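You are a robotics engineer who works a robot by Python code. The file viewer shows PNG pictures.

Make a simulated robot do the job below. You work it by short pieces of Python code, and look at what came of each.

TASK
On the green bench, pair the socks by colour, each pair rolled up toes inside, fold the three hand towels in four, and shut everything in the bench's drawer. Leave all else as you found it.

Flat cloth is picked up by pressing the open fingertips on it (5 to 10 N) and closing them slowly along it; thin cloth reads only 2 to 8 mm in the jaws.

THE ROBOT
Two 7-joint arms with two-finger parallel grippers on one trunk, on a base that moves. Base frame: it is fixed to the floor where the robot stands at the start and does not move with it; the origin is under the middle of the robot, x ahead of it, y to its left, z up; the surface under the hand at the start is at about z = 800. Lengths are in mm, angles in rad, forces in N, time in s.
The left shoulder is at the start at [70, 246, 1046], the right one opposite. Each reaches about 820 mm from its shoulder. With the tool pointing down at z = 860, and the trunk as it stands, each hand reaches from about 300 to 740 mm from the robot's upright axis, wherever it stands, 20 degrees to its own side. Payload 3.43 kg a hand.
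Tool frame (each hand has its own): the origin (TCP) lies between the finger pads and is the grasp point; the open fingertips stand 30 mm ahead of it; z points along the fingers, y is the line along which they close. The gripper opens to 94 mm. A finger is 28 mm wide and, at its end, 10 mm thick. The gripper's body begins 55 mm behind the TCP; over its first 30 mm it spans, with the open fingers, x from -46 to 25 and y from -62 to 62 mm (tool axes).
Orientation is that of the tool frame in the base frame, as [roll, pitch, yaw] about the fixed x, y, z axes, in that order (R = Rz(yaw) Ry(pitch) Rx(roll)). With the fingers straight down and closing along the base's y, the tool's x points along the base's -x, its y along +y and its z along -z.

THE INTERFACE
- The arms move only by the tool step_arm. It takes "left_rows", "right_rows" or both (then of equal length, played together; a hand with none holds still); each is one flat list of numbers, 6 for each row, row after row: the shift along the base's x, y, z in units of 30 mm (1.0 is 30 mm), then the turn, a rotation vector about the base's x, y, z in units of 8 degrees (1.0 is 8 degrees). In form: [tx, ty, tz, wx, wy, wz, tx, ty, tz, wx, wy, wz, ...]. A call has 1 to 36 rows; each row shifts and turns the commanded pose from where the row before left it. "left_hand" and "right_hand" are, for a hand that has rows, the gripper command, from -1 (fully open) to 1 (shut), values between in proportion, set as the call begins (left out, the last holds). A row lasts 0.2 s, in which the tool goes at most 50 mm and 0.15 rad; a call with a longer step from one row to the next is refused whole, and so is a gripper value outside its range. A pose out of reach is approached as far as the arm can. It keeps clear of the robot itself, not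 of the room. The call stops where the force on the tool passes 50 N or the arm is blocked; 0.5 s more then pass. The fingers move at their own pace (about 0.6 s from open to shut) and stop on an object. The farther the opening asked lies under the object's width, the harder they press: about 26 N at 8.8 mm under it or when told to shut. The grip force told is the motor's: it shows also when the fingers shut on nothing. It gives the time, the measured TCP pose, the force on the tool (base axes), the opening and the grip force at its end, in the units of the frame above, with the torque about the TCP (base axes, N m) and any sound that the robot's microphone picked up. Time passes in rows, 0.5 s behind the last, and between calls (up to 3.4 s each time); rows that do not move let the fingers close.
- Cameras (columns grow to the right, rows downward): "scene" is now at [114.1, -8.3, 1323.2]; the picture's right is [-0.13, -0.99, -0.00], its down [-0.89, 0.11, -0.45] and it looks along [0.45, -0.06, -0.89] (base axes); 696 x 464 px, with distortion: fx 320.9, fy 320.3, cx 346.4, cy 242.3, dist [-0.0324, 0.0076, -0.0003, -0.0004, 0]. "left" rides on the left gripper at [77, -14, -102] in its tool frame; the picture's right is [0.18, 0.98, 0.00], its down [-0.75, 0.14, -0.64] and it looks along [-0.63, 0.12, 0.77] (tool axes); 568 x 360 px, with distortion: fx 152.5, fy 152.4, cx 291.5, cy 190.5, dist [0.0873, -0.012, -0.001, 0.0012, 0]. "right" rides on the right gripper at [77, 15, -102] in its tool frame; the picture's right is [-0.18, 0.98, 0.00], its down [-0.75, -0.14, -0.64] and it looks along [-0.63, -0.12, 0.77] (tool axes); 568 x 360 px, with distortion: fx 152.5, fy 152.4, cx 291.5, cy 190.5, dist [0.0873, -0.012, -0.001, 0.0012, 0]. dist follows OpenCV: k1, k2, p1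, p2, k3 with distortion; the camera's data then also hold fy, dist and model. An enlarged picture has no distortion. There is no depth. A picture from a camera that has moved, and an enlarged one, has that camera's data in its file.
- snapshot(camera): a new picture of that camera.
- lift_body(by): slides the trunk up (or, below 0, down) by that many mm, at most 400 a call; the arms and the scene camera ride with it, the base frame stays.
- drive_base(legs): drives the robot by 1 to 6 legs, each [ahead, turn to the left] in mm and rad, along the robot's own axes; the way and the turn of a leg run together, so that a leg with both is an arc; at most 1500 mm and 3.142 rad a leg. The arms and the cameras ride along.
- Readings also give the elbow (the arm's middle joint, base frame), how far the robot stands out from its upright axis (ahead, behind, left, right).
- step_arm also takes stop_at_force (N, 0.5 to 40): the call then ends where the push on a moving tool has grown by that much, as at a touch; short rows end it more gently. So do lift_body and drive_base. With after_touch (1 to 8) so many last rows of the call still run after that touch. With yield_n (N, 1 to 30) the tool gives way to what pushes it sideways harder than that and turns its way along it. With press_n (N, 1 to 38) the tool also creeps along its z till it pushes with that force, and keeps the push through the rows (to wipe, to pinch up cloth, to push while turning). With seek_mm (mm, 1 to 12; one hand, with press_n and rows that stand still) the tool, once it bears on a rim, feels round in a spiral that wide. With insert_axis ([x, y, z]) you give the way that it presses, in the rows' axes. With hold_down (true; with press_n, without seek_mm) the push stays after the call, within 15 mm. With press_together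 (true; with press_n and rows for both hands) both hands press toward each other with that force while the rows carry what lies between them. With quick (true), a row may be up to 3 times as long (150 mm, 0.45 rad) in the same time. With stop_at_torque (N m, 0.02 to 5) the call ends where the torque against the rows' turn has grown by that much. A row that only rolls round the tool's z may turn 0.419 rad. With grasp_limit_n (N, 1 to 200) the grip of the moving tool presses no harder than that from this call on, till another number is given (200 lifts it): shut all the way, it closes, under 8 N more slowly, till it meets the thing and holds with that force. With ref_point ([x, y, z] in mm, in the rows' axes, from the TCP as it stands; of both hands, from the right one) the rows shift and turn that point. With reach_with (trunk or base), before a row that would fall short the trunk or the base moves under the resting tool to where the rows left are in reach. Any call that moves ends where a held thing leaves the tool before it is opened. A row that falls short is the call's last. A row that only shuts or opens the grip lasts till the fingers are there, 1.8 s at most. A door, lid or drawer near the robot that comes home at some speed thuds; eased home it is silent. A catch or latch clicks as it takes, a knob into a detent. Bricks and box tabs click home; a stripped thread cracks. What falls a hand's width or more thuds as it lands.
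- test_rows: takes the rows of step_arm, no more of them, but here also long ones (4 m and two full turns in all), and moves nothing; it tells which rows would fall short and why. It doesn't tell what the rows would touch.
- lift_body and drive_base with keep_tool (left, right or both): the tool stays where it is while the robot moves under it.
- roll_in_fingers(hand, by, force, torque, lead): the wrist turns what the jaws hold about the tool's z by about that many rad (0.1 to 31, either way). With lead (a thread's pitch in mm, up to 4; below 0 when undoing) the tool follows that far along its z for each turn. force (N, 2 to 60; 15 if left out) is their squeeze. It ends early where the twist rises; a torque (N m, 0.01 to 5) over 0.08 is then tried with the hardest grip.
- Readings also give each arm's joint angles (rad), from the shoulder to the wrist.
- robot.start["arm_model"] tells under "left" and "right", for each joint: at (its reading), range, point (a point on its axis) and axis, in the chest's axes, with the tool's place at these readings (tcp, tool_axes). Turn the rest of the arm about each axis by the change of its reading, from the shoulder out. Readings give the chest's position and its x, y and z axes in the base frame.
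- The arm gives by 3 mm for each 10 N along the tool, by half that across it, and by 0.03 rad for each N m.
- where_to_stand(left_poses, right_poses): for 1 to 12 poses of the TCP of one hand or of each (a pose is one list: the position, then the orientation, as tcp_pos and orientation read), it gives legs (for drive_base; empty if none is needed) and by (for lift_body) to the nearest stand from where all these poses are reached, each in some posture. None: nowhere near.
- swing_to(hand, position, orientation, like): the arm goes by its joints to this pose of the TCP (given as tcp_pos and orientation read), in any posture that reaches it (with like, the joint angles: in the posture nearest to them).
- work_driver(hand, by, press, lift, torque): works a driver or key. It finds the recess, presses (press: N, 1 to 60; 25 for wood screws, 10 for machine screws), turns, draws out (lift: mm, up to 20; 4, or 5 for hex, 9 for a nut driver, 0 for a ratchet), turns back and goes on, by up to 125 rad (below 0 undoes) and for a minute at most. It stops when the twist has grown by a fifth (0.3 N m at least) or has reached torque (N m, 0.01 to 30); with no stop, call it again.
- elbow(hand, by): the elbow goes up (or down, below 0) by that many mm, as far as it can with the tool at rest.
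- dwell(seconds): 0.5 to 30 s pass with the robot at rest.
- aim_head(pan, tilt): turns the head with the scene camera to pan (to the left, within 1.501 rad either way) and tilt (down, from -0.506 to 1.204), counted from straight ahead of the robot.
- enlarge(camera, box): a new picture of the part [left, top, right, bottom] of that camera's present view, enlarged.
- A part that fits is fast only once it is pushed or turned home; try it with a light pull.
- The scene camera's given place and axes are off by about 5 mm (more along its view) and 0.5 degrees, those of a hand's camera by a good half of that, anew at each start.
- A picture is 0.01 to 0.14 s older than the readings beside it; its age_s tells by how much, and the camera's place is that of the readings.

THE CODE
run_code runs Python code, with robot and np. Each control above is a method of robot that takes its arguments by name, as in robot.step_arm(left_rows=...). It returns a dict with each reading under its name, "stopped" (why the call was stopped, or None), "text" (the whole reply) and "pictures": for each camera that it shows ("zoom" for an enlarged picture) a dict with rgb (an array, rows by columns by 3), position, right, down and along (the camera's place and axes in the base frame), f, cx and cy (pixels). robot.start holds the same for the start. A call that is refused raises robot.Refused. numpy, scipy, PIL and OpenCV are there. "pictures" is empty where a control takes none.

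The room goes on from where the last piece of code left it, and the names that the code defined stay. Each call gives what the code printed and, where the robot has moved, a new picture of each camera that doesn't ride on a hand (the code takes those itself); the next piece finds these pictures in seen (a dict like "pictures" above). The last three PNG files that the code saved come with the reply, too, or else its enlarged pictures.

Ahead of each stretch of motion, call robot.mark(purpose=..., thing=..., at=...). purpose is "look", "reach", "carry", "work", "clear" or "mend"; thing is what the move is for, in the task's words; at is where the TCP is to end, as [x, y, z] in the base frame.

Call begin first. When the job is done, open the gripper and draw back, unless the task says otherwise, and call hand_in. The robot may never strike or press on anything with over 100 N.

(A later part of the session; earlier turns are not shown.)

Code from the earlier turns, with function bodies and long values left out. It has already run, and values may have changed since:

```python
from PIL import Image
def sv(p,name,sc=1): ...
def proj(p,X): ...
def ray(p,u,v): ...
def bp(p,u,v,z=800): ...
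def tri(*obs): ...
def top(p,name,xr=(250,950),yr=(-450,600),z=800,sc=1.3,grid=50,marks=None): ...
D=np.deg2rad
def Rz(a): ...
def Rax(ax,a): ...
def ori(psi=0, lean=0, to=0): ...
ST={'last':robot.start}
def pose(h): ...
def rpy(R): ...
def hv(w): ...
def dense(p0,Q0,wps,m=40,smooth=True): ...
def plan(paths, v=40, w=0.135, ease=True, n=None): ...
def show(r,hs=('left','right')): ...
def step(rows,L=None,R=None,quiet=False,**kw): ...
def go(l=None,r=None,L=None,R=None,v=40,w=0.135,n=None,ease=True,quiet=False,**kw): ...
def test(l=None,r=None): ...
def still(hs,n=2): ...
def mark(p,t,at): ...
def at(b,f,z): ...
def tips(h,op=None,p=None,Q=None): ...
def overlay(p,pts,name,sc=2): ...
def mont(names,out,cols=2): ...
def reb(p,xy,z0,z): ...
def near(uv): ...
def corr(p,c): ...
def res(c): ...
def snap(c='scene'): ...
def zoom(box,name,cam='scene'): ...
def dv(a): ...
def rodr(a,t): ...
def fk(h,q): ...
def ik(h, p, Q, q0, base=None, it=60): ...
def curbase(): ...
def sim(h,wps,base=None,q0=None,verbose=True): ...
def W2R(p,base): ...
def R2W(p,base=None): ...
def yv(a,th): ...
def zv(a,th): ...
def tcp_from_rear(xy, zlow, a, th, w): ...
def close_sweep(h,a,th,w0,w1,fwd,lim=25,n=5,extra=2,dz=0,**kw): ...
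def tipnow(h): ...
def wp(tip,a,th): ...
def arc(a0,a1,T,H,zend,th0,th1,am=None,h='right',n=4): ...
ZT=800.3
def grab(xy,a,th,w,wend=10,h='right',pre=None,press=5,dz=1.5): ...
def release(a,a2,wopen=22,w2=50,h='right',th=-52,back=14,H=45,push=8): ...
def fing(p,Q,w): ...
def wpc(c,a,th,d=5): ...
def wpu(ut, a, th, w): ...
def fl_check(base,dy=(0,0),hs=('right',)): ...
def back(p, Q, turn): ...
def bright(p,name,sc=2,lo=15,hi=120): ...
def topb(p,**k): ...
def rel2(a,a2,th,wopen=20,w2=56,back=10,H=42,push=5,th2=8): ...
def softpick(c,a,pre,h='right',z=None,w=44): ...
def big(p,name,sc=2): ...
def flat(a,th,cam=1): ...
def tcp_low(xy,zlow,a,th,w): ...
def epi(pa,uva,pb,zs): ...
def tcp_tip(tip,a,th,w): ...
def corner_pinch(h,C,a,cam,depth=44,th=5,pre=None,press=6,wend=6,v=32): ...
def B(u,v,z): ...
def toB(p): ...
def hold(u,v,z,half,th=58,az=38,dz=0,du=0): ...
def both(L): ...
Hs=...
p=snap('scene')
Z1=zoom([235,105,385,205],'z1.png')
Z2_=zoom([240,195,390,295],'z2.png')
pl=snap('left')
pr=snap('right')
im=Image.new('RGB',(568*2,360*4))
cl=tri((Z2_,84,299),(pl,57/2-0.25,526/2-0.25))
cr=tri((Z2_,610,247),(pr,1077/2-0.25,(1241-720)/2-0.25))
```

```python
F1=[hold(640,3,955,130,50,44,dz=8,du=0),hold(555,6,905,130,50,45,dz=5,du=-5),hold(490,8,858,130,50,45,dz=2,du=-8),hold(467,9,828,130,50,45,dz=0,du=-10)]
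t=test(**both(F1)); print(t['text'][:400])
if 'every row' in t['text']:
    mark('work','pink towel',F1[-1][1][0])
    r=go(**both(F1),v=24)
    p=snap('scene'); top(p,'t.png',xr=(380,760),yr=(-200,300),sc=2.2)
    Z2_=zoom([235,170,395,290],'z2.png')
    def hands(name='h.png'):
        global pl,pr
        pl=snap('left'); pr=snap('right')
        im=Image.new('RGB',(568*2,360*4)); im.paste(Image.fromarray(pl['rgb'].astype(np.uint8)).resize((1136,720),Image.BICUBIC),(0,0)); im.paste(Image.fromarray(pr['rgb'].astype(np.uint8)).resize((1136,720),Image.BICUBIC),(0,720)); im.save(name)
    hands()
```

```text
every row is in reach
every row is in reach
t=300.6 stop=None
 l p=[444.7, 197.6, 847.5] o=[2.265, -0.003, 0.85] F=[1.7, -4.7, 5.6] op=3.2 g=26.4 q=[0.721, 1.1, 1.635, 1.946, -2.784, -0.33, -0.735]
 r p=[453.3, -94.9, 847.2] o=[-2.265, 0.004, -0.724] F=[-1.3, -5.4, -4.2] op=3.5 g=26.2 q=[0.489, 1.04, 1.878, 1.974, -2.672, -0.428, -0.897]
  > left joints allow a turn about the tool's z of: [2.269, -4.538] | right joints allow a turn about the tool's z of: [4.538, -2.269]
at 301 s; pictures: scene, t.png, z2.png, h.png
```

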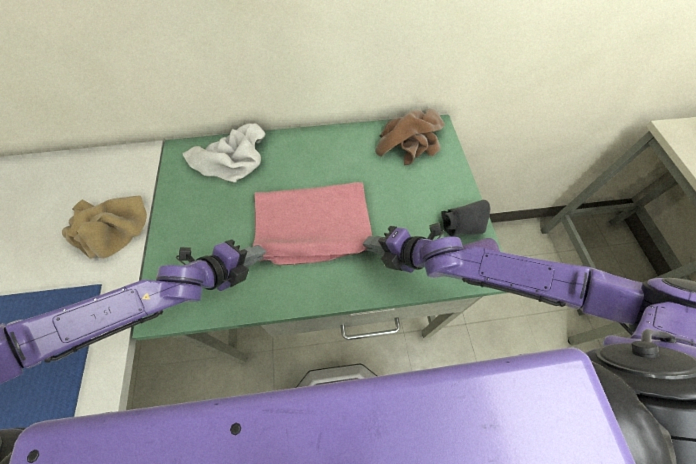

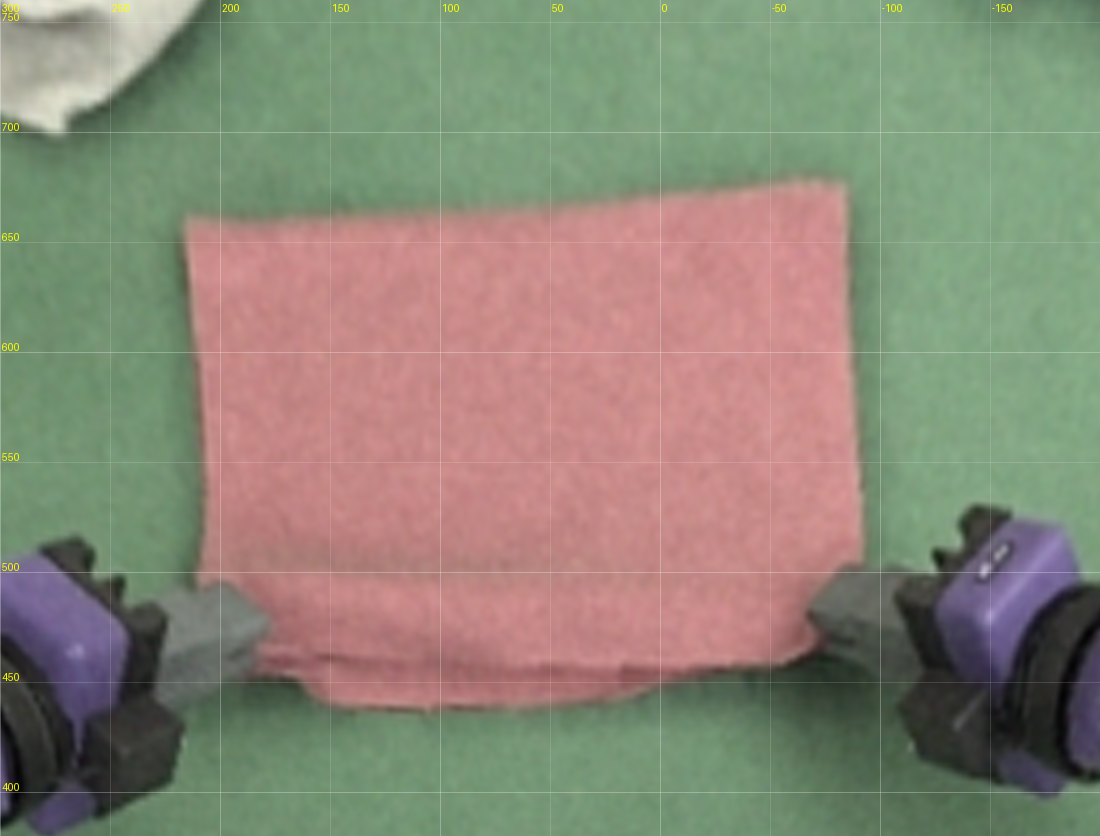

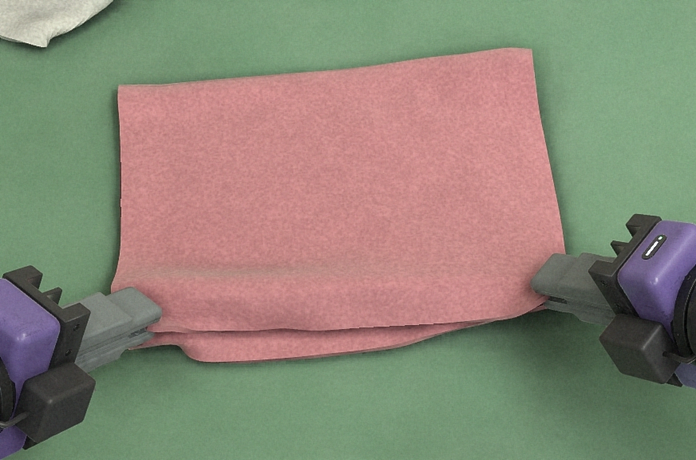

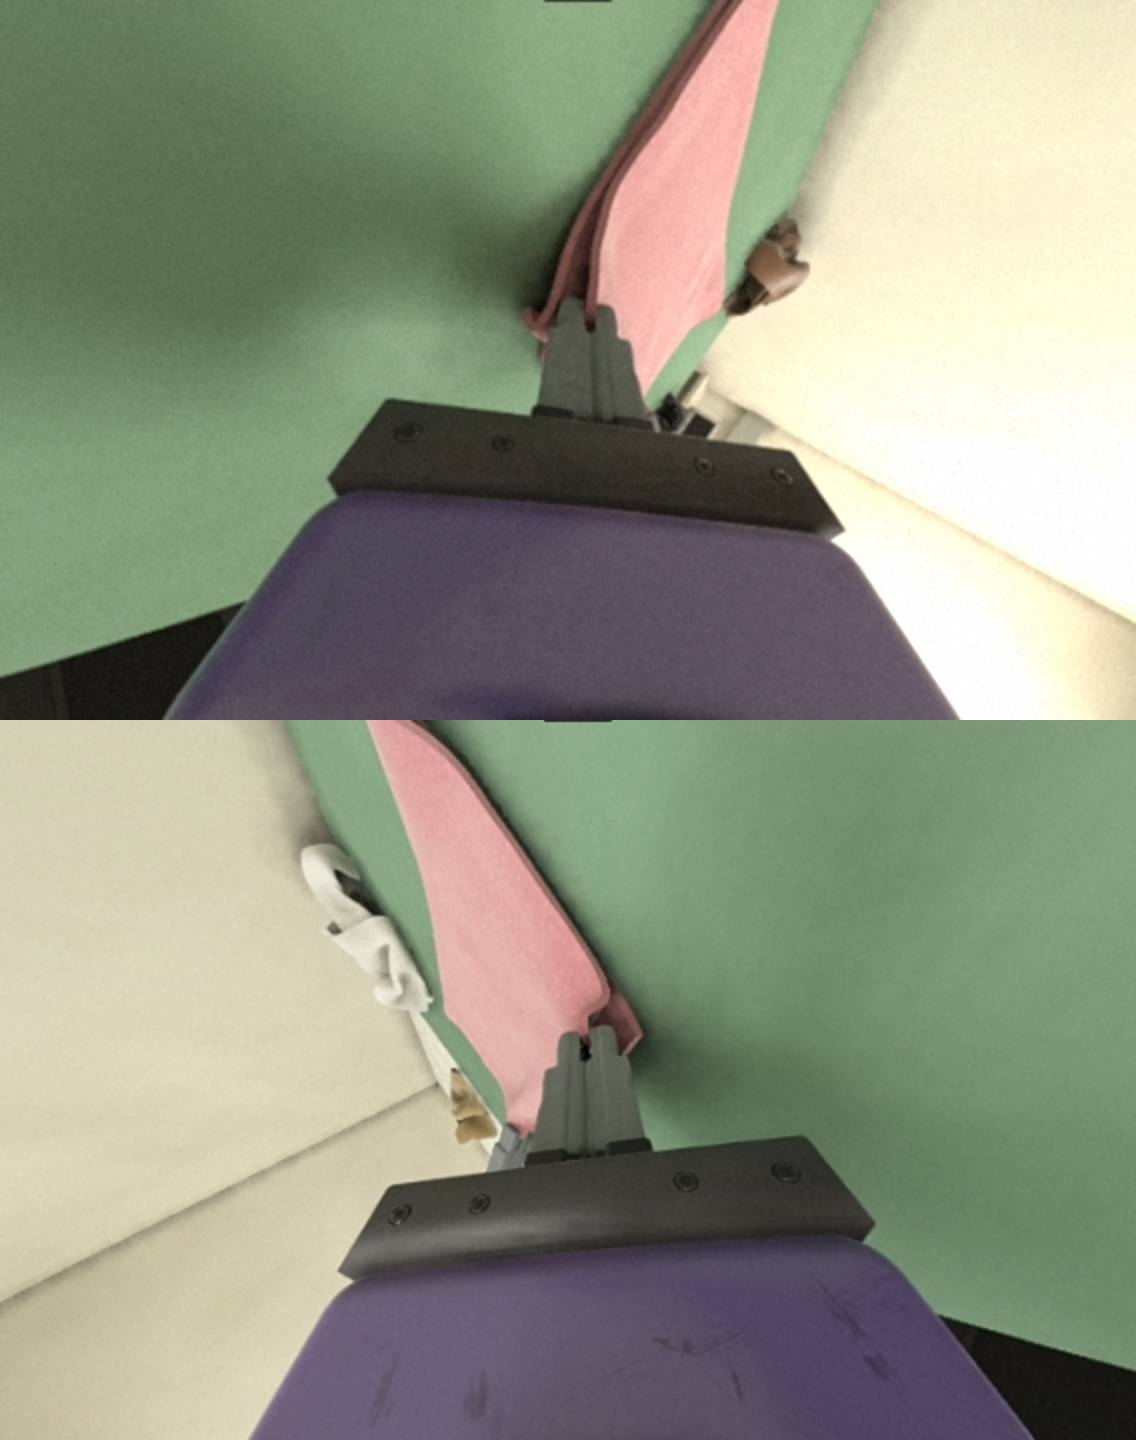

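```python
a=zoom([235,115,325,195],'a.png','left'); b=zoom([265,110,355,190],'b.png','right'); c=zoom([250,235,310,275],'c.png')
```

```text
at 301 s; pictures: a.png, b.png, c.png
```

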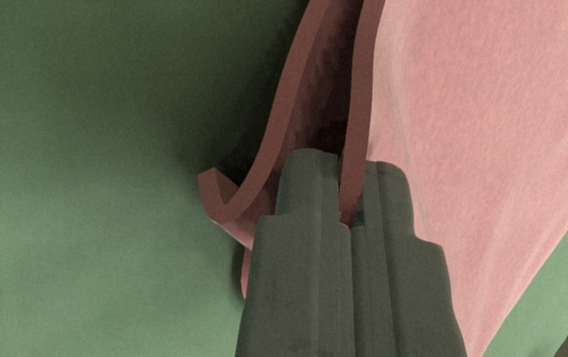

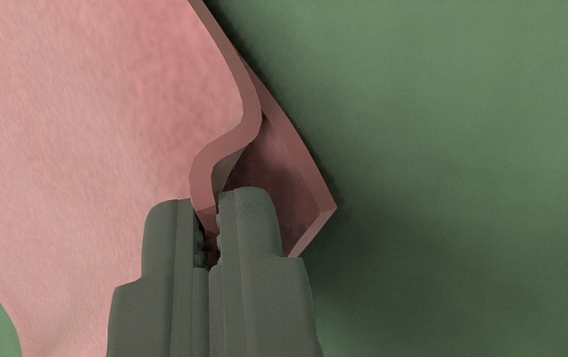

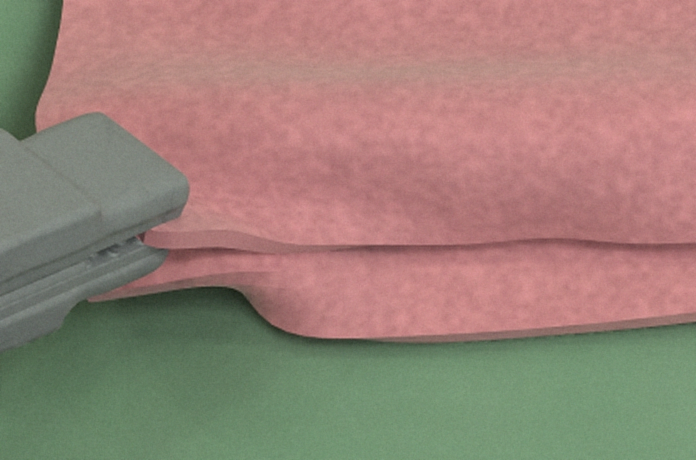

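```python
H1=hold(465,9,820,131,50,45,dz=-4,du=14)
r=go(**both([H1]),v=12,quiet=True)
mark('clear','pink towel',hold(448,9,850,152,45,45,dz=-4,du=14)[1][0])
H2=hold(465,9,824,131,50,45,dz=-4,du=14)
r=go(**both([H2]),L=17,R=17,n=3,quiet=True)
r=go(**both([hold(453,9,828,145,50,45,dz=-4,du=14),hold(440,9,856,162,45,45,dz=-4,du=14)]),v=14)
p=snap('scene'); top(p,'t.png',xr=(380,760),yr=(-200,300),sc=2.2)
Z2_=zoom([235,170,395,290],'z2.png'); hands()
```

```text
t=304.0 stop=None
 l p=[404.0, 225.5, 879.3] o=[2.353, -0.004, 0.857] F=[0.9, -4.2, 5.5] op=17.2 g=0.0 q=[0.518, 1.279, 1.873, 2.154, -2.487, -0.466, -0.976]
 r p=[441.4, -126.9, 875.2] o=[-2.354, -0.002, -0.717] F=[-1.4, -6.4, -4.5] op=17.4 g=0.1 q=[0.616, 1.192, 1.798, 2.101, -2.463, -0.506, -0.963]
  > left joints allow a turn about the tool's z of: [2.443, -4.363] | right joints allow a turn about the tool's z of: [4.363, -2.618]
at 304 s; pictures: scene, t.png, z2.png, h.png
```

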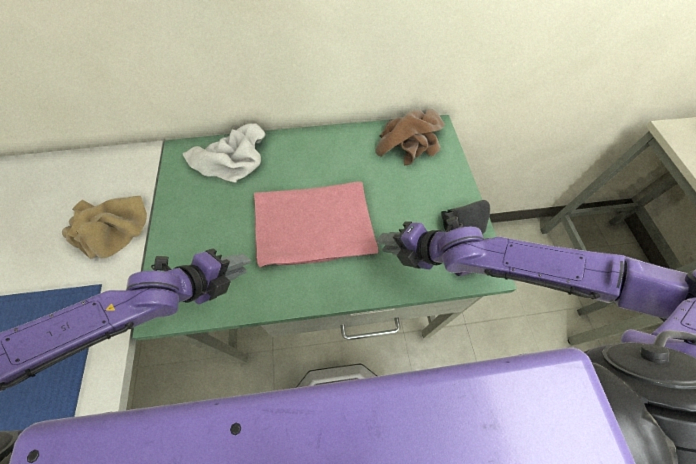

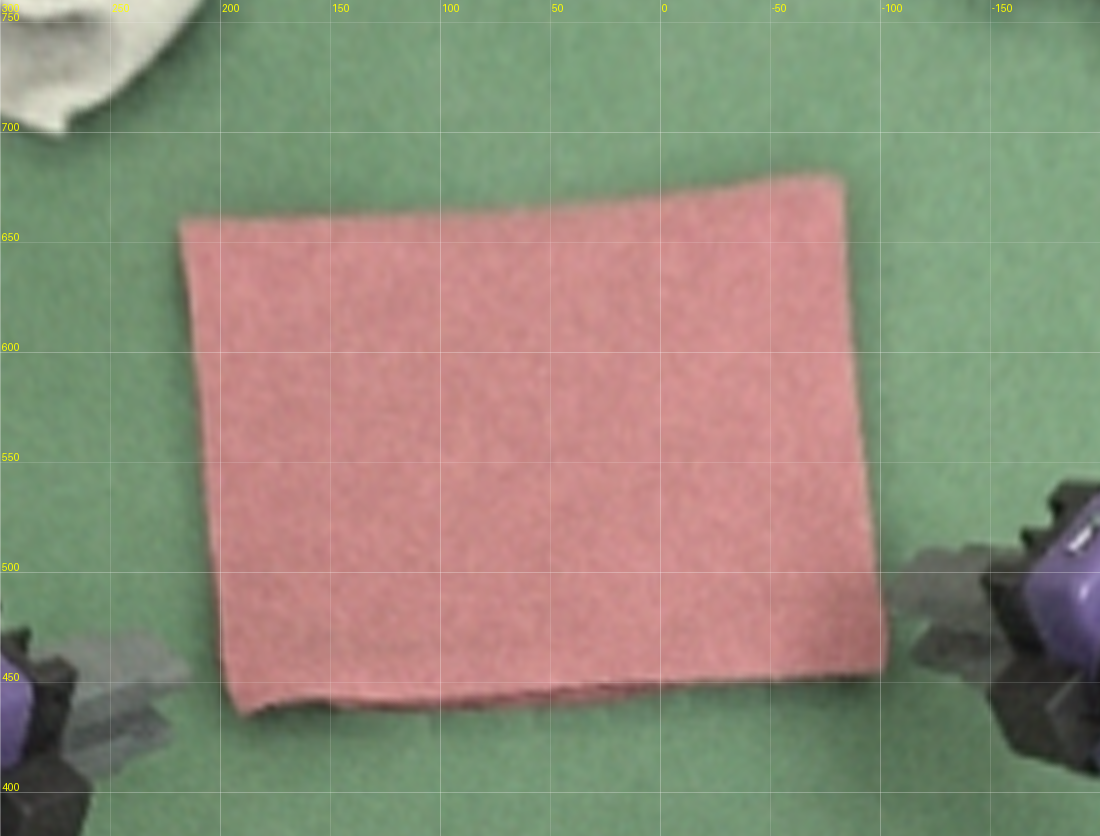

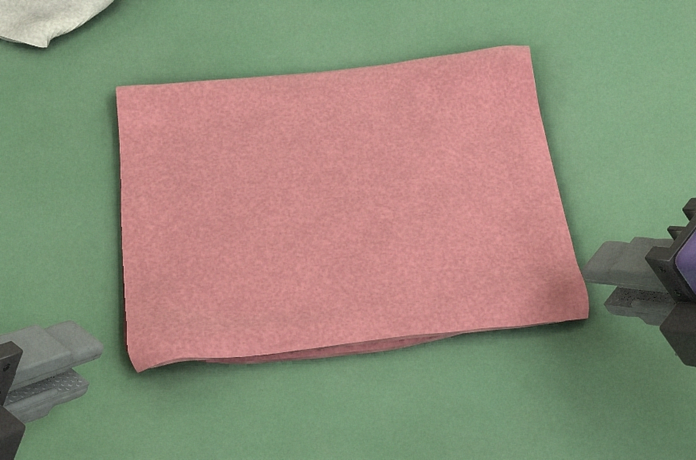

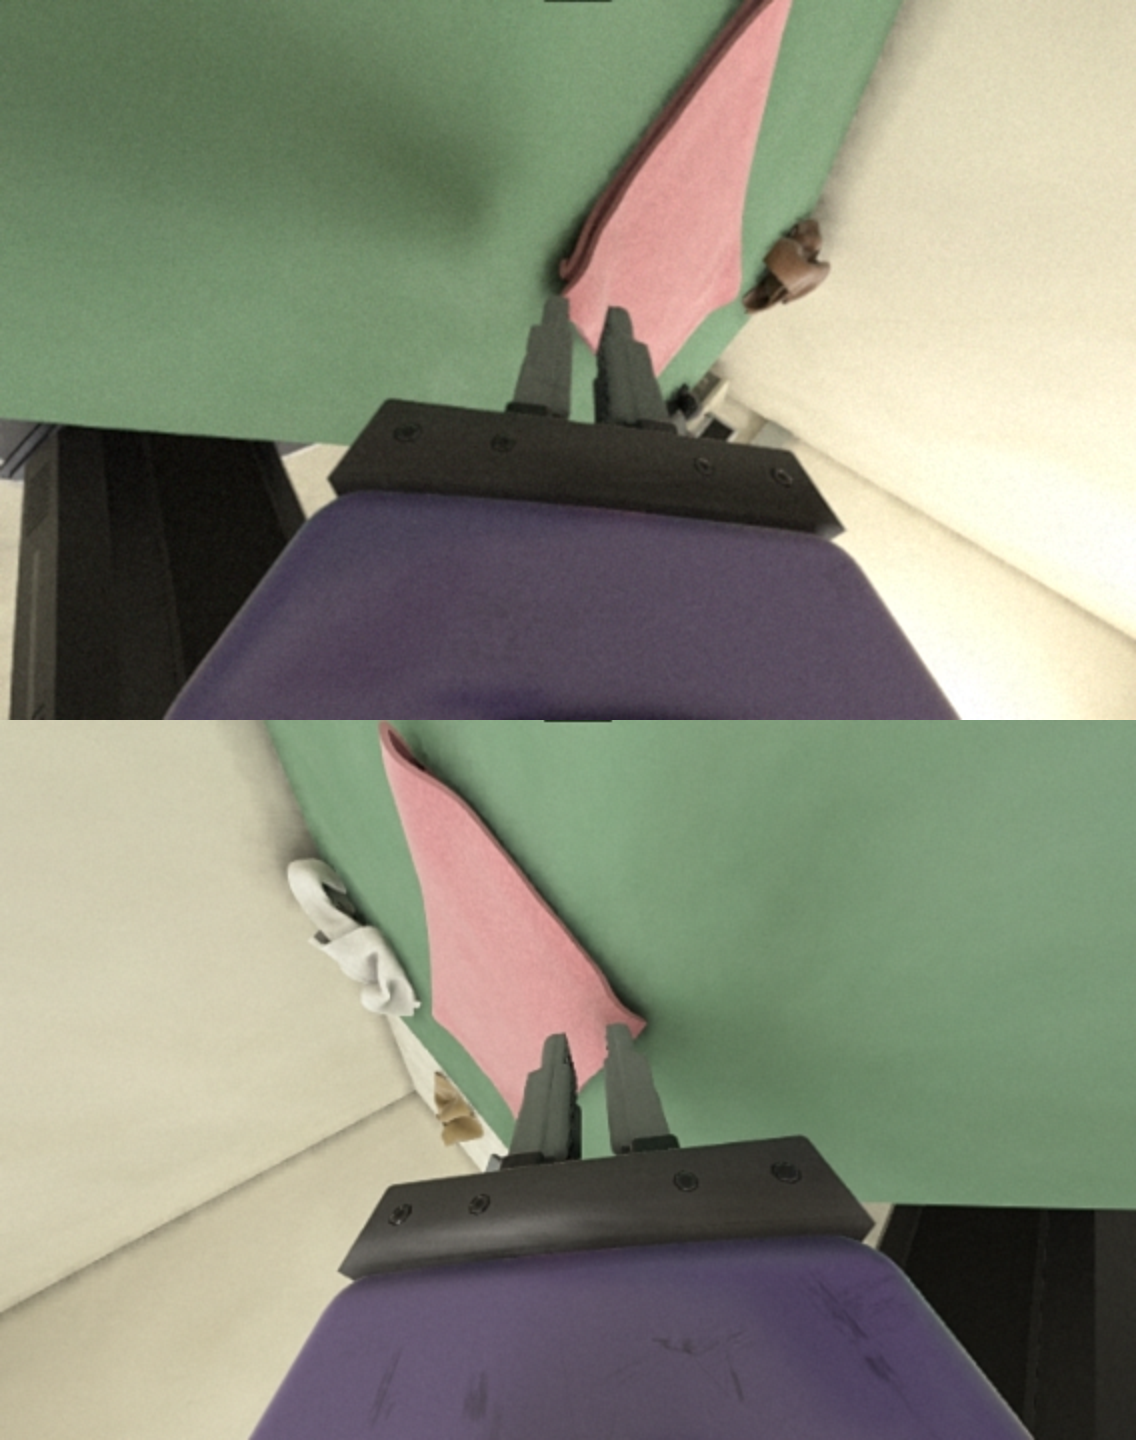

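```python
NL=bp(Z2_,133,369,812);FL=bp(Z2_,117,88,816);FR=bp(Z2_,528,48,816);NR=bp(Z2_,588,318,808)
print([c.round() for c in (NL,FL,FR,NR)],[toB(c).round() for c in (NL,FL,FR,NR)])
ea=5.4; a_in=ea-90
def edgept(P0,P1,s): 
    e=(P1-P0);e[2]=0;e/=np.linalg.norm(e); return (P0+e*s)*[1,1,0]
def tand(sn,sf,d,z,tau,leanN=0,leanF=0,camN=-1,camF=-1):
    # tips at distance d inward from the left edge
    out=[]
    for s,ln,cam in ((sn,leanN,camN),(sf,leanF,camF)):
        t=edgept(NL,FL,s)+d*dv(a_in)+[0,0,z]
        Q=Rax(np.cross([0,0,-1.],dv(ea)),ln)@flat(a_in,tau,cam)
        out.append((t-30*Q[:,2],Q))
    return out
for camN in(-1,1):
  for base in [(100,18,3.7,1130),(60,16,3.7,1090),(100,18,3.7,1180)]:
    S=[tand(42,182,20,803,6,camN=camN),tand(42,182,55,860,0,camN=camN),tand(42,182,146,905,-10,camN=camN),tand(42,182,248,828,-25,camN=camN)]
    print(camN,base)
    o=sim('left',[s[0] for s in S],base); o=sim('right',[s[1] for s in S],base)
```

```text
[array([431., 189., 812.]), array([646., 211., 816.]), array([663., -81., 816.]), array([ 450., -101.,  808.])] [array([441., 148., 812.]), array([657., 156., 816.]), array([ 656., -137.,  816.]), array([ 442., -143.,  808.])]
-1 (100, 18, 3.7, 1130)
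   l [474. 177. 833.] err 0 0.00 [ 1.12  0.93  1.69  2.18 -1.37 -1.71 -1.35] elbow [ 319.  494. 1048.]
   l [478. 139. 890.] err 0 0.00 [ 1.31  0.74  1.67  2.14 -1.13 -1.97 -1.08] elbow [ 369.  456. 1073.]
   l [487.  43. 935.] err 0 0.00 [ 1.55  0.29  1.57  1.85 -0.83 -2.17 -0.79] elbow [ 435.  341. 1123.]
   l [497. -66. 855.] err 0 0.00 [ 1.46 -0.3   1.37  1.18 -0.8  -2.27 -0.8 ] elbow [ 427.  174. 1094.]
   r [613. 191. 833.] err 5 0.01 [ 1.34 -0.37  1.57  0.64 -1.24 -1.85 -1.56] elbow [ 428.  -75. 1070.]
   r [617. 153. 890.] err 0 0.00 [ 1.41 -0.11  1.65  1.01 -1.15 -1.91 -1.44] elbow [ 463. -145. 1087.]
   r [626.  57. 935.] err 0 0.00 [ 1.4   0.32  1.77  1.45 -1.08 -1.86 -1.48] elbow [ 470. -269. 1087.]
   r [636. -52. 855.] err 0 0.00 [ 1.08  0.7   1.93  1.6  -1.18 -1.55 -1.93] elbow [ 412. -374. 1026.]
-1 (60, 16, 3.7, 1090)
   l [474. 177. 833.] err 0 0.00 [ 1.24  0.88  1.72  2.07 -1.21 -1.78 -1.38] elbow [ 297.  483. 1027.]
   l [478. 139. 890.] err 0 0.00 [ 1.43  0.7   1.69  2.01 -0.99 -2.01 -1.14] elbow [ 342.  445. 1059.]
   l [487.  43. 935.] err 0 0.00 [ 1.65  0.27  1.58  1.71 -0.73 -2.2  -0.9 ] elbow [ 396.  332. 1114.]
   l [497. -66. 855.] err 0 0.00 [ 1.56 -0.33  1.37  1.04 -0.71 -2.31 -0.91] elbow [ 386.  163. 1082.]
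   r [613. 191. 833.] err 19 0.04 [ 1.43 -0.37  1.57  0.57 -1.16 -1.86 -1.64] elbow [ 393.  -76. 1054.]
   r [617. 153. 890.] err 0 0.00 [ 1.51 -0.22  1.66  0.73 -1.05 -1.94 -1.59] elbow [ 414. -115. 1076.]
   r [626.  57. 935.] err 0 0.00 [ 1.51  0.24  1.76  1.23 -0.97 -1.91 -1.57] elbow [ 436. -246. 1077.]
   r [636. -52. 855.] err 0 0.00 [ 1.21  0.62  1.92  1.43 -1.06 -1.63 -1.96] elbow [ 394. -355. 1010.]
-1 (100, 18, 3.7, 1180)
   l [474. 177. 833.] err 0 0.00 [ 1.05  0.9   1.63  2.1  -1.52 -1.59 -1.42] elbow [ 316.  488. 1080.]
   l [478. 139. 890.] err 0 0.00 [ 1.21  0.73  1.62  2.1  -1.3  -1.87 -1.15] elbow [ 363.  454. 1099.]
   l [487.  43. 935.] err 0 0.00 [ 1.43  0.29  1.54  1.83 -1.   -2.12 -0.83] elbow [ 433.  340. 1138.]
   l [497. -66. 855.] err 0 0.00 [ 1.32 -0.31  1.36  1.1  -0.97 -2.23 -0.87] elbow [ 417.  168. 1107.]
   r [613. 191. 833.] err 11 0.02 [ 1.23 -0.37  1.57  0.61 -1.38 -1.74 -1.62] elbow [ 421.  -75. 1094.]
   r [617. 153. 890.] err 0 0.00 [ 1.3  -0.13  1.65  0.96 -1.28 -1.83 -1.51] elbow [ 455. -139. 1108.]
   r [626.  57. 935.] err 0 0.00 [ 1.3   0.32  1.76  1.43 -1.2  -1.79 -1.54] elbow [ 464. -268. 1108.]
   r [636. -52. 855.] err 0 0.00 [ 0.99  0.67  1.92  1.53 -1.26 -1.46 -2.02] elbow [ 406. -367. 1055.]
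1 (100, 18, 3.7, 1130)
   l [474. 177. 833.] err 0 0.00 [ 0.53  0.74  2.31  2.18 -1.38 -2.21  1.88] elbow [274. 456. 943.]
   l [478. 139. 890.] err 0 0.00 [ 0.87  0.63  2.1   2.15 -1.06 -2.47  2.28] elbow [344. 430. 980.]
   l [487.  43. 935.] err 0 0.00 [ 1.29  0.26  1.8   1.85 -0.76 -2.57  2.6 ] elbow [ 428.  334. 1056.]
   l [497. -66. 855.] err 0 0.00 [ 1.24 -0.28  1.6   1.18 -0.86 -2.64  2.57] elbow [ 416.  177. 1042.]
   r [613. 191. 833.] err 5 0.01 [ 1.34 -0.37  1.57  0.64 -1.24 -1.85 -1.56] elbow [ 428.  -75. 1070.]
   r [617. 153. 890.] err 0 0.00 [ 1.41 -0.11  1.65  1.01 -1.15 -1.91 -1.44] elbow [ 463. -145. 1087.]
   r [626.  57. 935.] err 0 0.00 [ 1.4   0.32  1.77  1.45 -1.08 -1.86 -1.48] elbow [ 470. -269. 1087.]
   r [636. -52. 855.] err 0 0.00 [ 1.08  0.7   1.93  1.6  -1.18 -1.55 -1.93] elbow [ 412. -374. 1026.]
1 (60, 16, 3.7, 1090)
   l [474. 177. 833.] err 0 0.00 [ 0.76  0.73  2.24  2.07 -1.22 -2.23  1.9 ] elbow [274. 453. 935.]
   l [478. 139. 890.] err 0 0.00 [ 1.07  0.61  2.06  2.01 -0.94 -2.44  2.22] elbow [332. 425. 981.]
   l [487.  43. 935.] err 0 0.00 [ 1.43  0.24  1.79  1.71 -0.68 -2.54  2.48] elbow [ 397.  326. 1057.]
   l [497. -66. 855.] err 0 0.00 [ 1.37 -0.31  1.6   1.04 -0.79 -2.62  2.44] elbow [ 382.  166. 1039.]
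   r [613. 191. 833.] err 19 0.04 [ 1.43 -0.37  1.57  0.57 -1.16 -1.86 -1.64] elbow [ 393.  -76. 1054.]
   r [617. 153. 890.] err 0 0.00 [ 1.51 -0.22  1.66  0.73 -1.05 -1.94 -1.59] elbow [ 414. -115. 1076.]
   r [626.  57. 935.] err 0 0.00 [ 1.51  0.24  1.76  1.23 -0.97 -1.91 -1.57] elbow [ 436. -246. 1077.]
   r [636. -52. 855.] err 0 0.00 [ 1.21  0.62  1.92  1.43 -1.06 -1.63 -1.96] elbow [ 394. -355. 1010.]
1 (100, 18, 3.7, 1180)
   l [474. 177. 833.] err 0 0.00 [ 0.36  0.67  2.37  2.1  -1.59 -2.14  1.73] elbow [247. 438. 963.]
   l [478. 139. 890.] err 0 0.00 [ 0.64  0.57  2.19  2.1  -1.28 -2.47  2.16] elbow [312. 414. 984.]
   l [487.  43. 935.] err 0 0.00 [ 1.08  0.25  1.84  1.83 -0.92 -2.64  2.59] elbow [ 408.  328. 1053.]
   l [497. -66. 855.] err 0 0.00 [ 1.01 -0.3   1.71  1.1  -1.13 -2.69  2.51] elbow [ 389.  169. 1041.]
   r [613. 191. 833.] err 11 0.02 [ 1.23 -0.37  1.57  0.61 -1.38 -1.74 -1.62] elbow [ 421.  -75. 1094.]
   r [617. 153. 890.] err 0 0.00 [ 1.3  -0.13  1.65  0.96 -1.28 -1.83 -1.51] elbow [ 455. -139. 1108.]
   r [626.  57. 935.] err 0 0.00 [ 1.3   0.32  1.76  1.43 -1.2  -1.79 -1.54] elbow [ 464. -268. 1108.]
   r [636. -52. 855.] err 0 0.00 [ 0.99  0.67  1.92  1.53 -1.26 -1.46 -2.02] elbow [ 406. -367. 1055.]
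at 304 s; pictures: none, as the robot has not moved
```

```python
def eq(P,base):
    b0=curbase(); Rr=Rz(b0[2]-base[2]); 
    return (Rr@(np.array(P[0])-[base[0],base[1],base[3]])+[b0[0],b0[1],b0[3]],Rr@P[1])
def qtest(l=None,r=None):
    import io,contextlib
    with contextlib.redirect_stdout(io.StringIO()): t=test(l=l,r=r)
    return t['text']
for base in [(110,18,3.7,1130),(120,20,7,1130),(130,20,5,1160)]:
  for leanN,camN in [(10,-1),(10,1)]:
    kw=dict(leanN=leanN,camN=camN)
    S=[tand(42,182,20,860,6,**kw),tand(42,182,20,803,6,**kw),tand(42,182,55,860,0,**kw),tand(42,182,146,905,-10,**kw),tand(42,182,246,828,-20,**kw)]
    print(base,kw,qtest([eq(s[0],base) for s in S],[eq(s[1],base) for s in S])[:900]); print()
```

```text
(110, 18, 3.7, 1130) {'leanN': 10, 'camN': -1} every row is in reach

(110, 18, 3.7, 1130) {'leanN': 10, 'camN': 1} every row is in reach

(120, 20, 7, 1130) {'leanN': 10, 'camN': -1} every row is in reach

(120, 20, 7, 1130) {'leanN': 10, 'camN': 1} every row is in reach

(130, 20, 5, 1160) {'leanN': 10, 'camN': -1} every row is in reach

(130, 20, 5, 1160) {'leanN': 10, 'camN': 1} every row is in reach
at 304 s; pictures: scene
```

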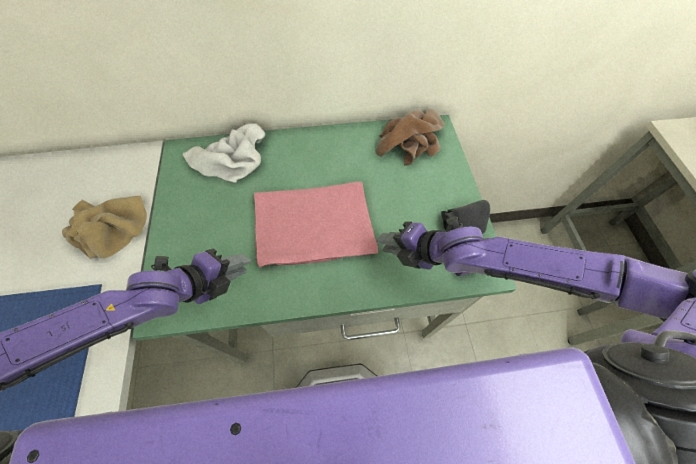

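```python
base=(110,18,3.7,1150)
for sn in (140,100,80,60):
    kw=dict(leanN=10,camN=-1)
    S=[tand(sn,182,20,860,6,**kw),tand(sn,182,20,803,6,**kw),tand(sn,182,146,905,-10,**kw),tand(sn,182,246,828,-20,**kw)]
    print(sn,qtest([eq(s[0],base) for s in S],[eq(s[1],base) for s in S])[:700]); print()
for bx,cz in [(110,1256),(110,1200),(90,1150),(60,1150),(130,1256)]:
    base=(bx,18,3.7,cz)
    S=[tand(42,182,20,860,6,**kw),tand(42,182,20,803,6,**kw),tand(42,182,146,905,-10,**kw),tand(42,182,246,828,-20,**kw)]
    print(base,qtest([eq(s[0],base) for s in S],[eq(s[1],base) for s in S])[:500]); print()
```

```text
140 left hand would fall short: row 1, 2 (row 1: the arm would meet the other arm; short by 12.0 mm and 0.087 rad; another posture of the arm reaches the last pose; with reach_with the robot looks for a place from which the rows are in reach)
right hand would fall short: row 1, 2 (row 1: the arm would meet the other arm; short by 11.0 mm and 0.035 rad; another posture of the arm reaches the last pose; with reach_with the robot looks for a place from which the rows are in reach)

100 left hand would fall short: row 1 (row 1: the arm would meet the other arm; short by 8.0 mm and 0.052 rad; another posture of the arm reaches the last pose; with reach_with the robot looks for a place from which the rows are in reach)
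right hand would fall short: row 2 (row 2: the arm would meet the other arm; short by 50.0 mm and 0.0 rad; another posture of the arm reaches the last pose; with reach_with the robot looks for a place from which the rows are in reach)

80 right hand would fall short: row 2 (row 2: the arm would meet the robot's body; short by 19.0 mm and 0.0 rad; another posture of the arm reaches the last pose; with reach_with the robot looks for a place from which the rows are in reach)

60 right hand would fall short: row 2 (row 2: the arm would meet the robot's body; short by 19.0 mm and 0.0 rad; another posture of the arm reaches the last pose; with reach_with the robot looks for a place from which the rows are in reach)

(110, 18, 3.7, 1256) right hand would fall short: row 1, 2 (row 1: the arm would meet the robot's body; short by 11.0 mm and 0.035 rad; another posture of the arm reaches the last pose; with reach_with the robot looks for a place from which the rows are in reach)

(110, 18, 3.7, 1200) right hand would fall short: row 2 (row 2: the arm would meet the robot's body; short by 54.0 mm and 0.0 rad; another posture of the arm reaches the last pose; with reach_with the robot looks for a place from which the rows are in reach)

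(90, 18, 3.7, 1150) right hand would fall short: row 1, 2 (row 1: joint 2 at its end (1 is at the shoulder); short by 5.0 mm and 0.017 rad; another posture of the arm reaches the last pose; with reach_with the robot looks for a place from which the rows are in reach)

(60, 18, 3.7, 1150) right hand would fall short: row 1, 2 (row 1: joint 2 at its end (1 is at the shoulder); short by 20.0 mm and 0.07 rad; another posture of the arm reaches the last pose; with reach_with the robot looks for a place from which the rows are in reach)

(130, 18, 3.7, 1256) right hand would fall short: row 1, 2 (row 1: the arm would meet the robot's body; short by 5.0 mm and 0.017 rad; another posture of the arm reaches the last pose; with reach_with the robot looks for a place from which the rows are in reach)
at 304 s; pictures: scene
```

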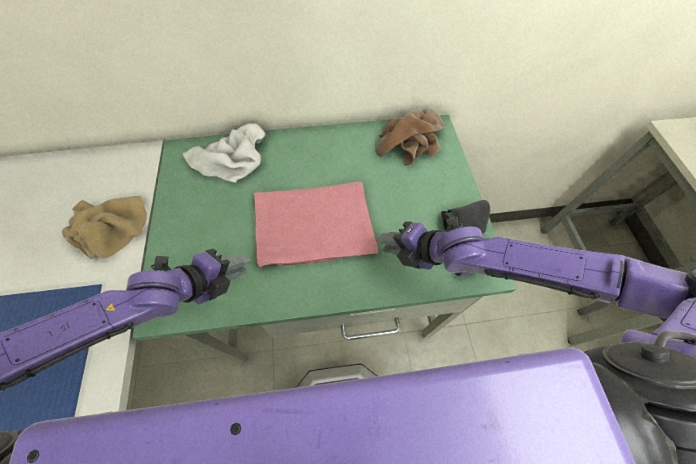

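```python
base=(125,22,6.3,1130)
kw=dict(leanN=8,camN=-1)
S=[tand(42,182,5,860,6,**kw),tand(42,182,5,800,6,**kw),tand(42,182,146,905,-10,**kw),tand(42,182,262,822,-25,**kw)]
tx=qtest([eq(s[0],base) for s in S],[eq(s[1],base) for s in S]); print(tx)
if tx.startswith('every'):
    mark('reach','pink towel',tand(42,182,20,850,6,**kw)[1][0])
    r=robot.drive_base(legs=[[126,D(2.5)]]); ST['last']=r; show(r); print(curbase())
    r=robot.lift_body(by=-126,keep_tool='both'); ST['last']=r; show(r); print(curbase())
    p=snap('scene'); top(p,'t.png',xr=(380,760),yr=(-200,300),sc=2.2)
```

```text
every row is in reach
t=305.7 stop=None
 l p=[522.7, 254.7, 878.5] o=[2.354, -0.003, 0.902] F=[2.4, -3.2, 6.0] op=17.2 g=0.1 q=[0.518, 1.279, 1.873, 2.154, -2.487, -0.464, -0.976]
 r p=[576.0, -95.7, 874.6] o=[-2.354, 0.0, -0.672] F=[-1.0, -7.0, -4.2] op=17.4 g=0.0 q=[0.616, 1.192, 1.798, 2.101, -2.463, -0.506, -0.965]
(129.7, 23.0, np.float64(6.18794418741289), 1256.3)
t=308.3 stop=None
 l p=[521.6, 254.6, 879.2] o=[2.353, -0.003, 0.904] F=[2.2, -3.9, 5.7] op=17.2 g=0.2 q=[0.742, 1.485, 1.969, 2.423, -2.023, -0.672, -1.051]
 r p=[574.6, -95.9, 875.7] o=[-2.353, -0.002, -0.672] F=[-1.2, -6.8, -3.8] op=17.4 g=0.1 q=[0.841, 1.372, 1.885, 2.37, -2.037, -0.735, -1.007]
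(127.9, 22.8, np.float64(6.18794418741289), 1129.9)
at 308 s; pictures: scene, t.png
```

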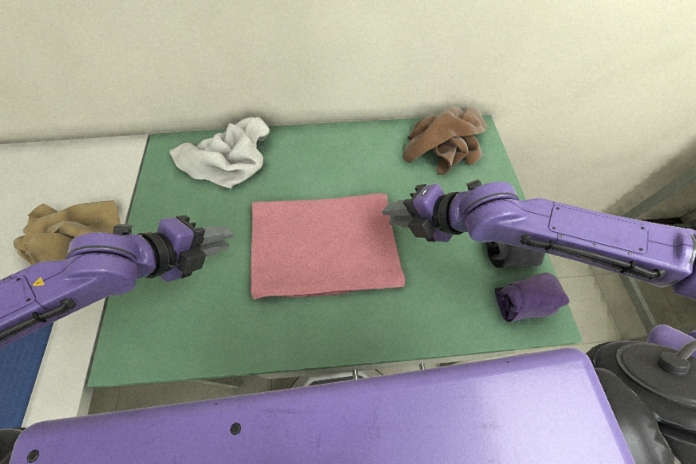

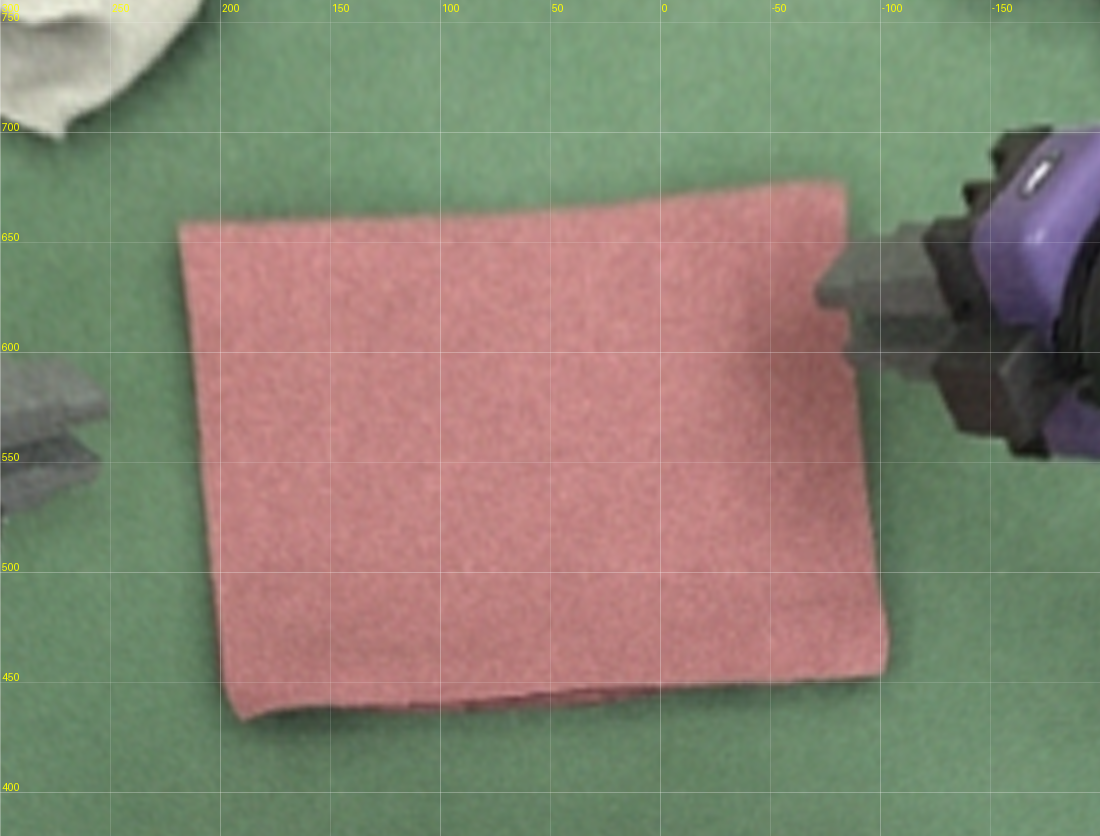

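```python
Zw3=zoom([160,105,290,195],'a.png'); Zn3=zoom([385,95,505,180],'b.png'); Z3=zoom([230,180,420,310],'c.png')
```

```text
at 308 s; pictures: a.png, b.png, c.png
```

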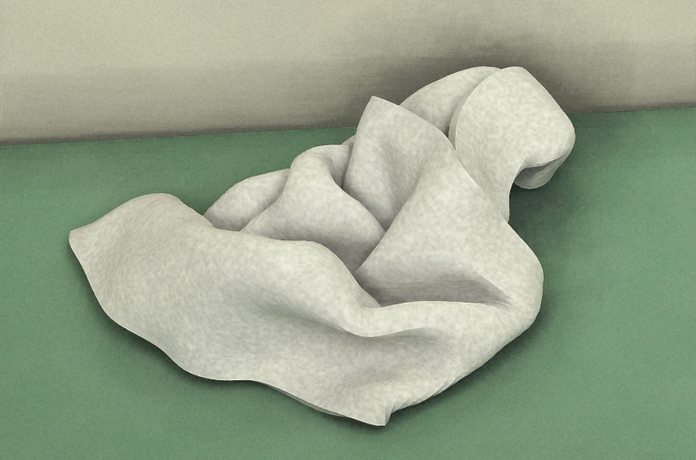

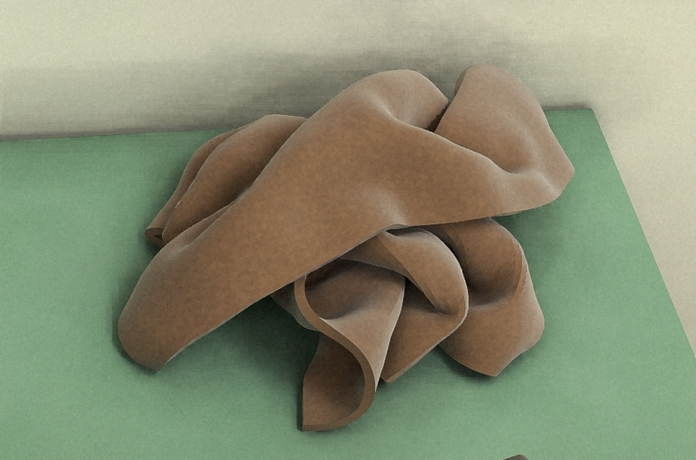

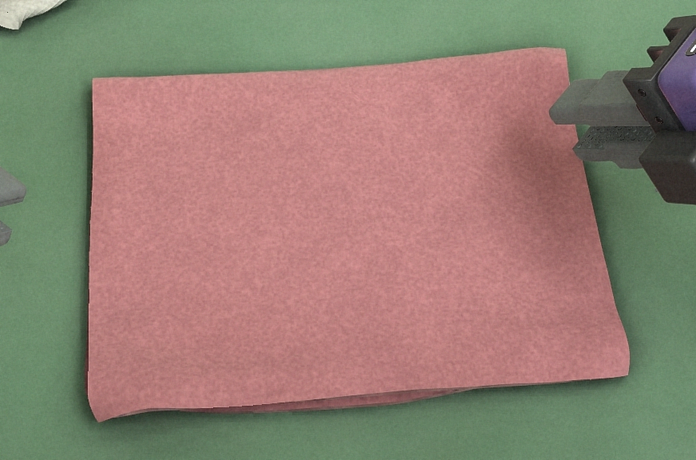

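```python
En=bp(Z3,87,352,810); Ef=bp(Z3,92,138,810); print(En,Ef, bp(Z3,612,300,808), bp(Z3,575,110,808))
W2=58; TH2=6.5
def edgepose(E,a,th,w,lean,leanaz,cam,out=9,zlow=ZT+2.0):
    Q=Rax(np.cross([0,0,-1.],dv(leanaz)),lean)@flat(a,th,cam)
    ydir=Q[:,1]*np.sign(Q[:,1]@dv(a))
    t=np.array([E[0],E[1],0.])-out*dv(a)+ydir*w/2     # tip centre
    g=t-30*Q[:,2]
    g[2]+=zlow-tips('left',w,g,Q)[:,2].min()
    return g,Q
gl=edgepose(En,a_in,TH2,W2,8,ea,-1); gr=edgepose(Ef,a_in,TH2,W2,0,ea,-1)
print(gl[0],gr[0])
Wl=[(gl[0]+[15,25,50],Rax([0,0,1],12)@gl[1]),(gl[0]+[0,0,32],gl[1]),(gl[0]+[0,0,1],gl[1])]
Wr=[(gr[0]+[0,-45,55],Rax([0,0,1],-8)@gr[1]),(gr[0]+[0,0,32],gr[1]),(gr[0]+[0,0,1],gr[1])]
tx=qtest(Wl,Wr); print(tx)
if tx.startswith('every'):
    mark('reach','pink towel',gr[0])
    r=go(l=Wl,r=Wr,L=W2,R=W2,v=34)
    hands(); p=snap('scene')
```

```text
[468.80205641 197.23155117 810.        ] [606.7835637  209.75017502 810.        ] [495.27693005 -96.007456   808.        ] [623.39382592 -85.8174712  808.        ]
[465.76227198 180.45353335 838.13745748] [608.32858575 193.40554901 836.52208101]
every row is in reach
t=311.2 stop=None
 l p=[465.2, 180.3, 839.3] o=[3.032, -0.14, 0.094] F=[2.0, -4.3, 5.4] op=58.3 g=0.0 q=[0.949, 0.941, 1.798, 2.358, -1.578, -1.787, -1.241]
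 r p=[608.5, 193.6, 837.2] o=[3.025, 0.002, 0.093] F=[0.9, -6.7, -3.1] op=57.4 g=0.1 q=[1.311, -0.223, 1.602, 0.927, -1.234, -1.95, -1.333]
  > left joints allow a turn about the tool's z of: [1.745, -4.189] | right joints allow a turn about the tool's z of: [4.538, -1.571]
at 311 s; pictures: scene, h.png
```

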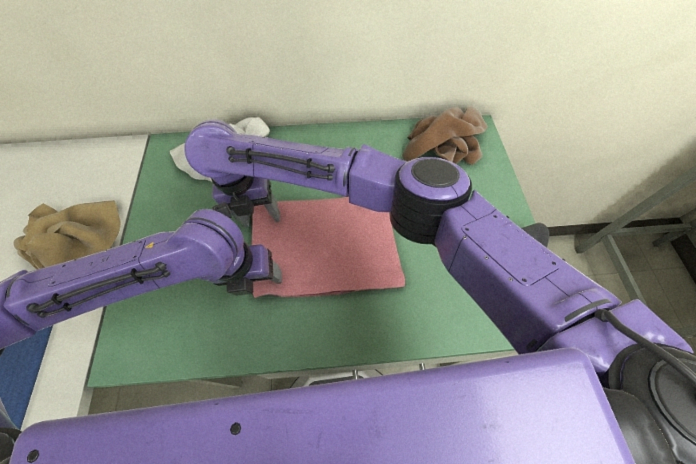

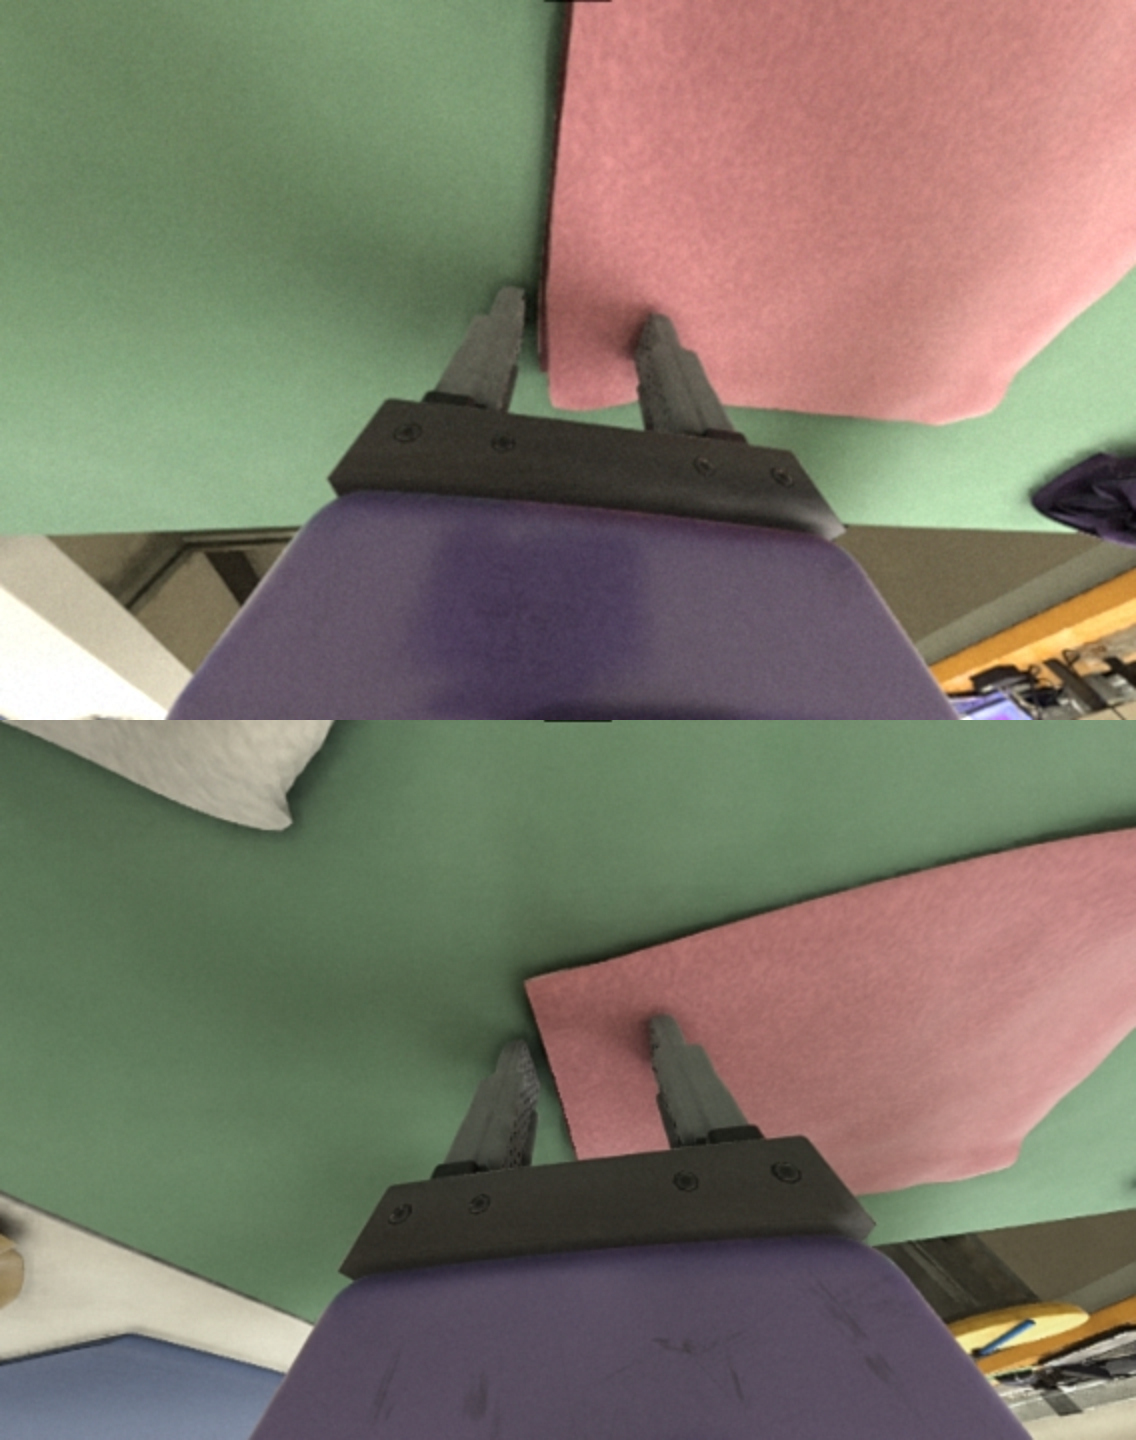

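```python
F0={h:np.array(ST['last'][h+'_ft_force']) for h in('left','right')}
r=step(still(('left','right'),3),press_n=6,quiet=True)
for h in('left','right'): print(h,tips(h)[:,2].min().round(1),np.array(r[h+'_ft_force'])-F0[h],r[h+'_torque'])
print(r['text'][-500:])
```

```text
left 803.3 [-0.4  0.  -0.1] [0.56, 0.4, 0.16]
right 799.9 [ 0.4 -0.7 15.3] [1.27, 0.23, -0.09]
, -0.216, 1.597, 0.932, -1.248, -1.922, -1.347]
right_elbow: [480.0, -95.0, 1059.0]
left joints allow a turn about the tool's z of: [1.745, -4.189]
right joints allow a turn about the tool's z of: [4.538, -1.571]
trunk travel left (down, up): [-710.0, 130.0]
robot x, y, heading: [126.8, 22.5, 0.108]
stands out: [600.0, 270.0, 530.0, 310.0]
chest position: [126.4, 22.2, 1130.5]
chest axes: [[0.9942, 0.108, 0.0014], [-0.108, 0.9942, 0.0005], [-0.0013, -0.0006, 1.0]]
head pan, tilt: [-0.127, 1.105]
at 312 s; pictures: scene
```

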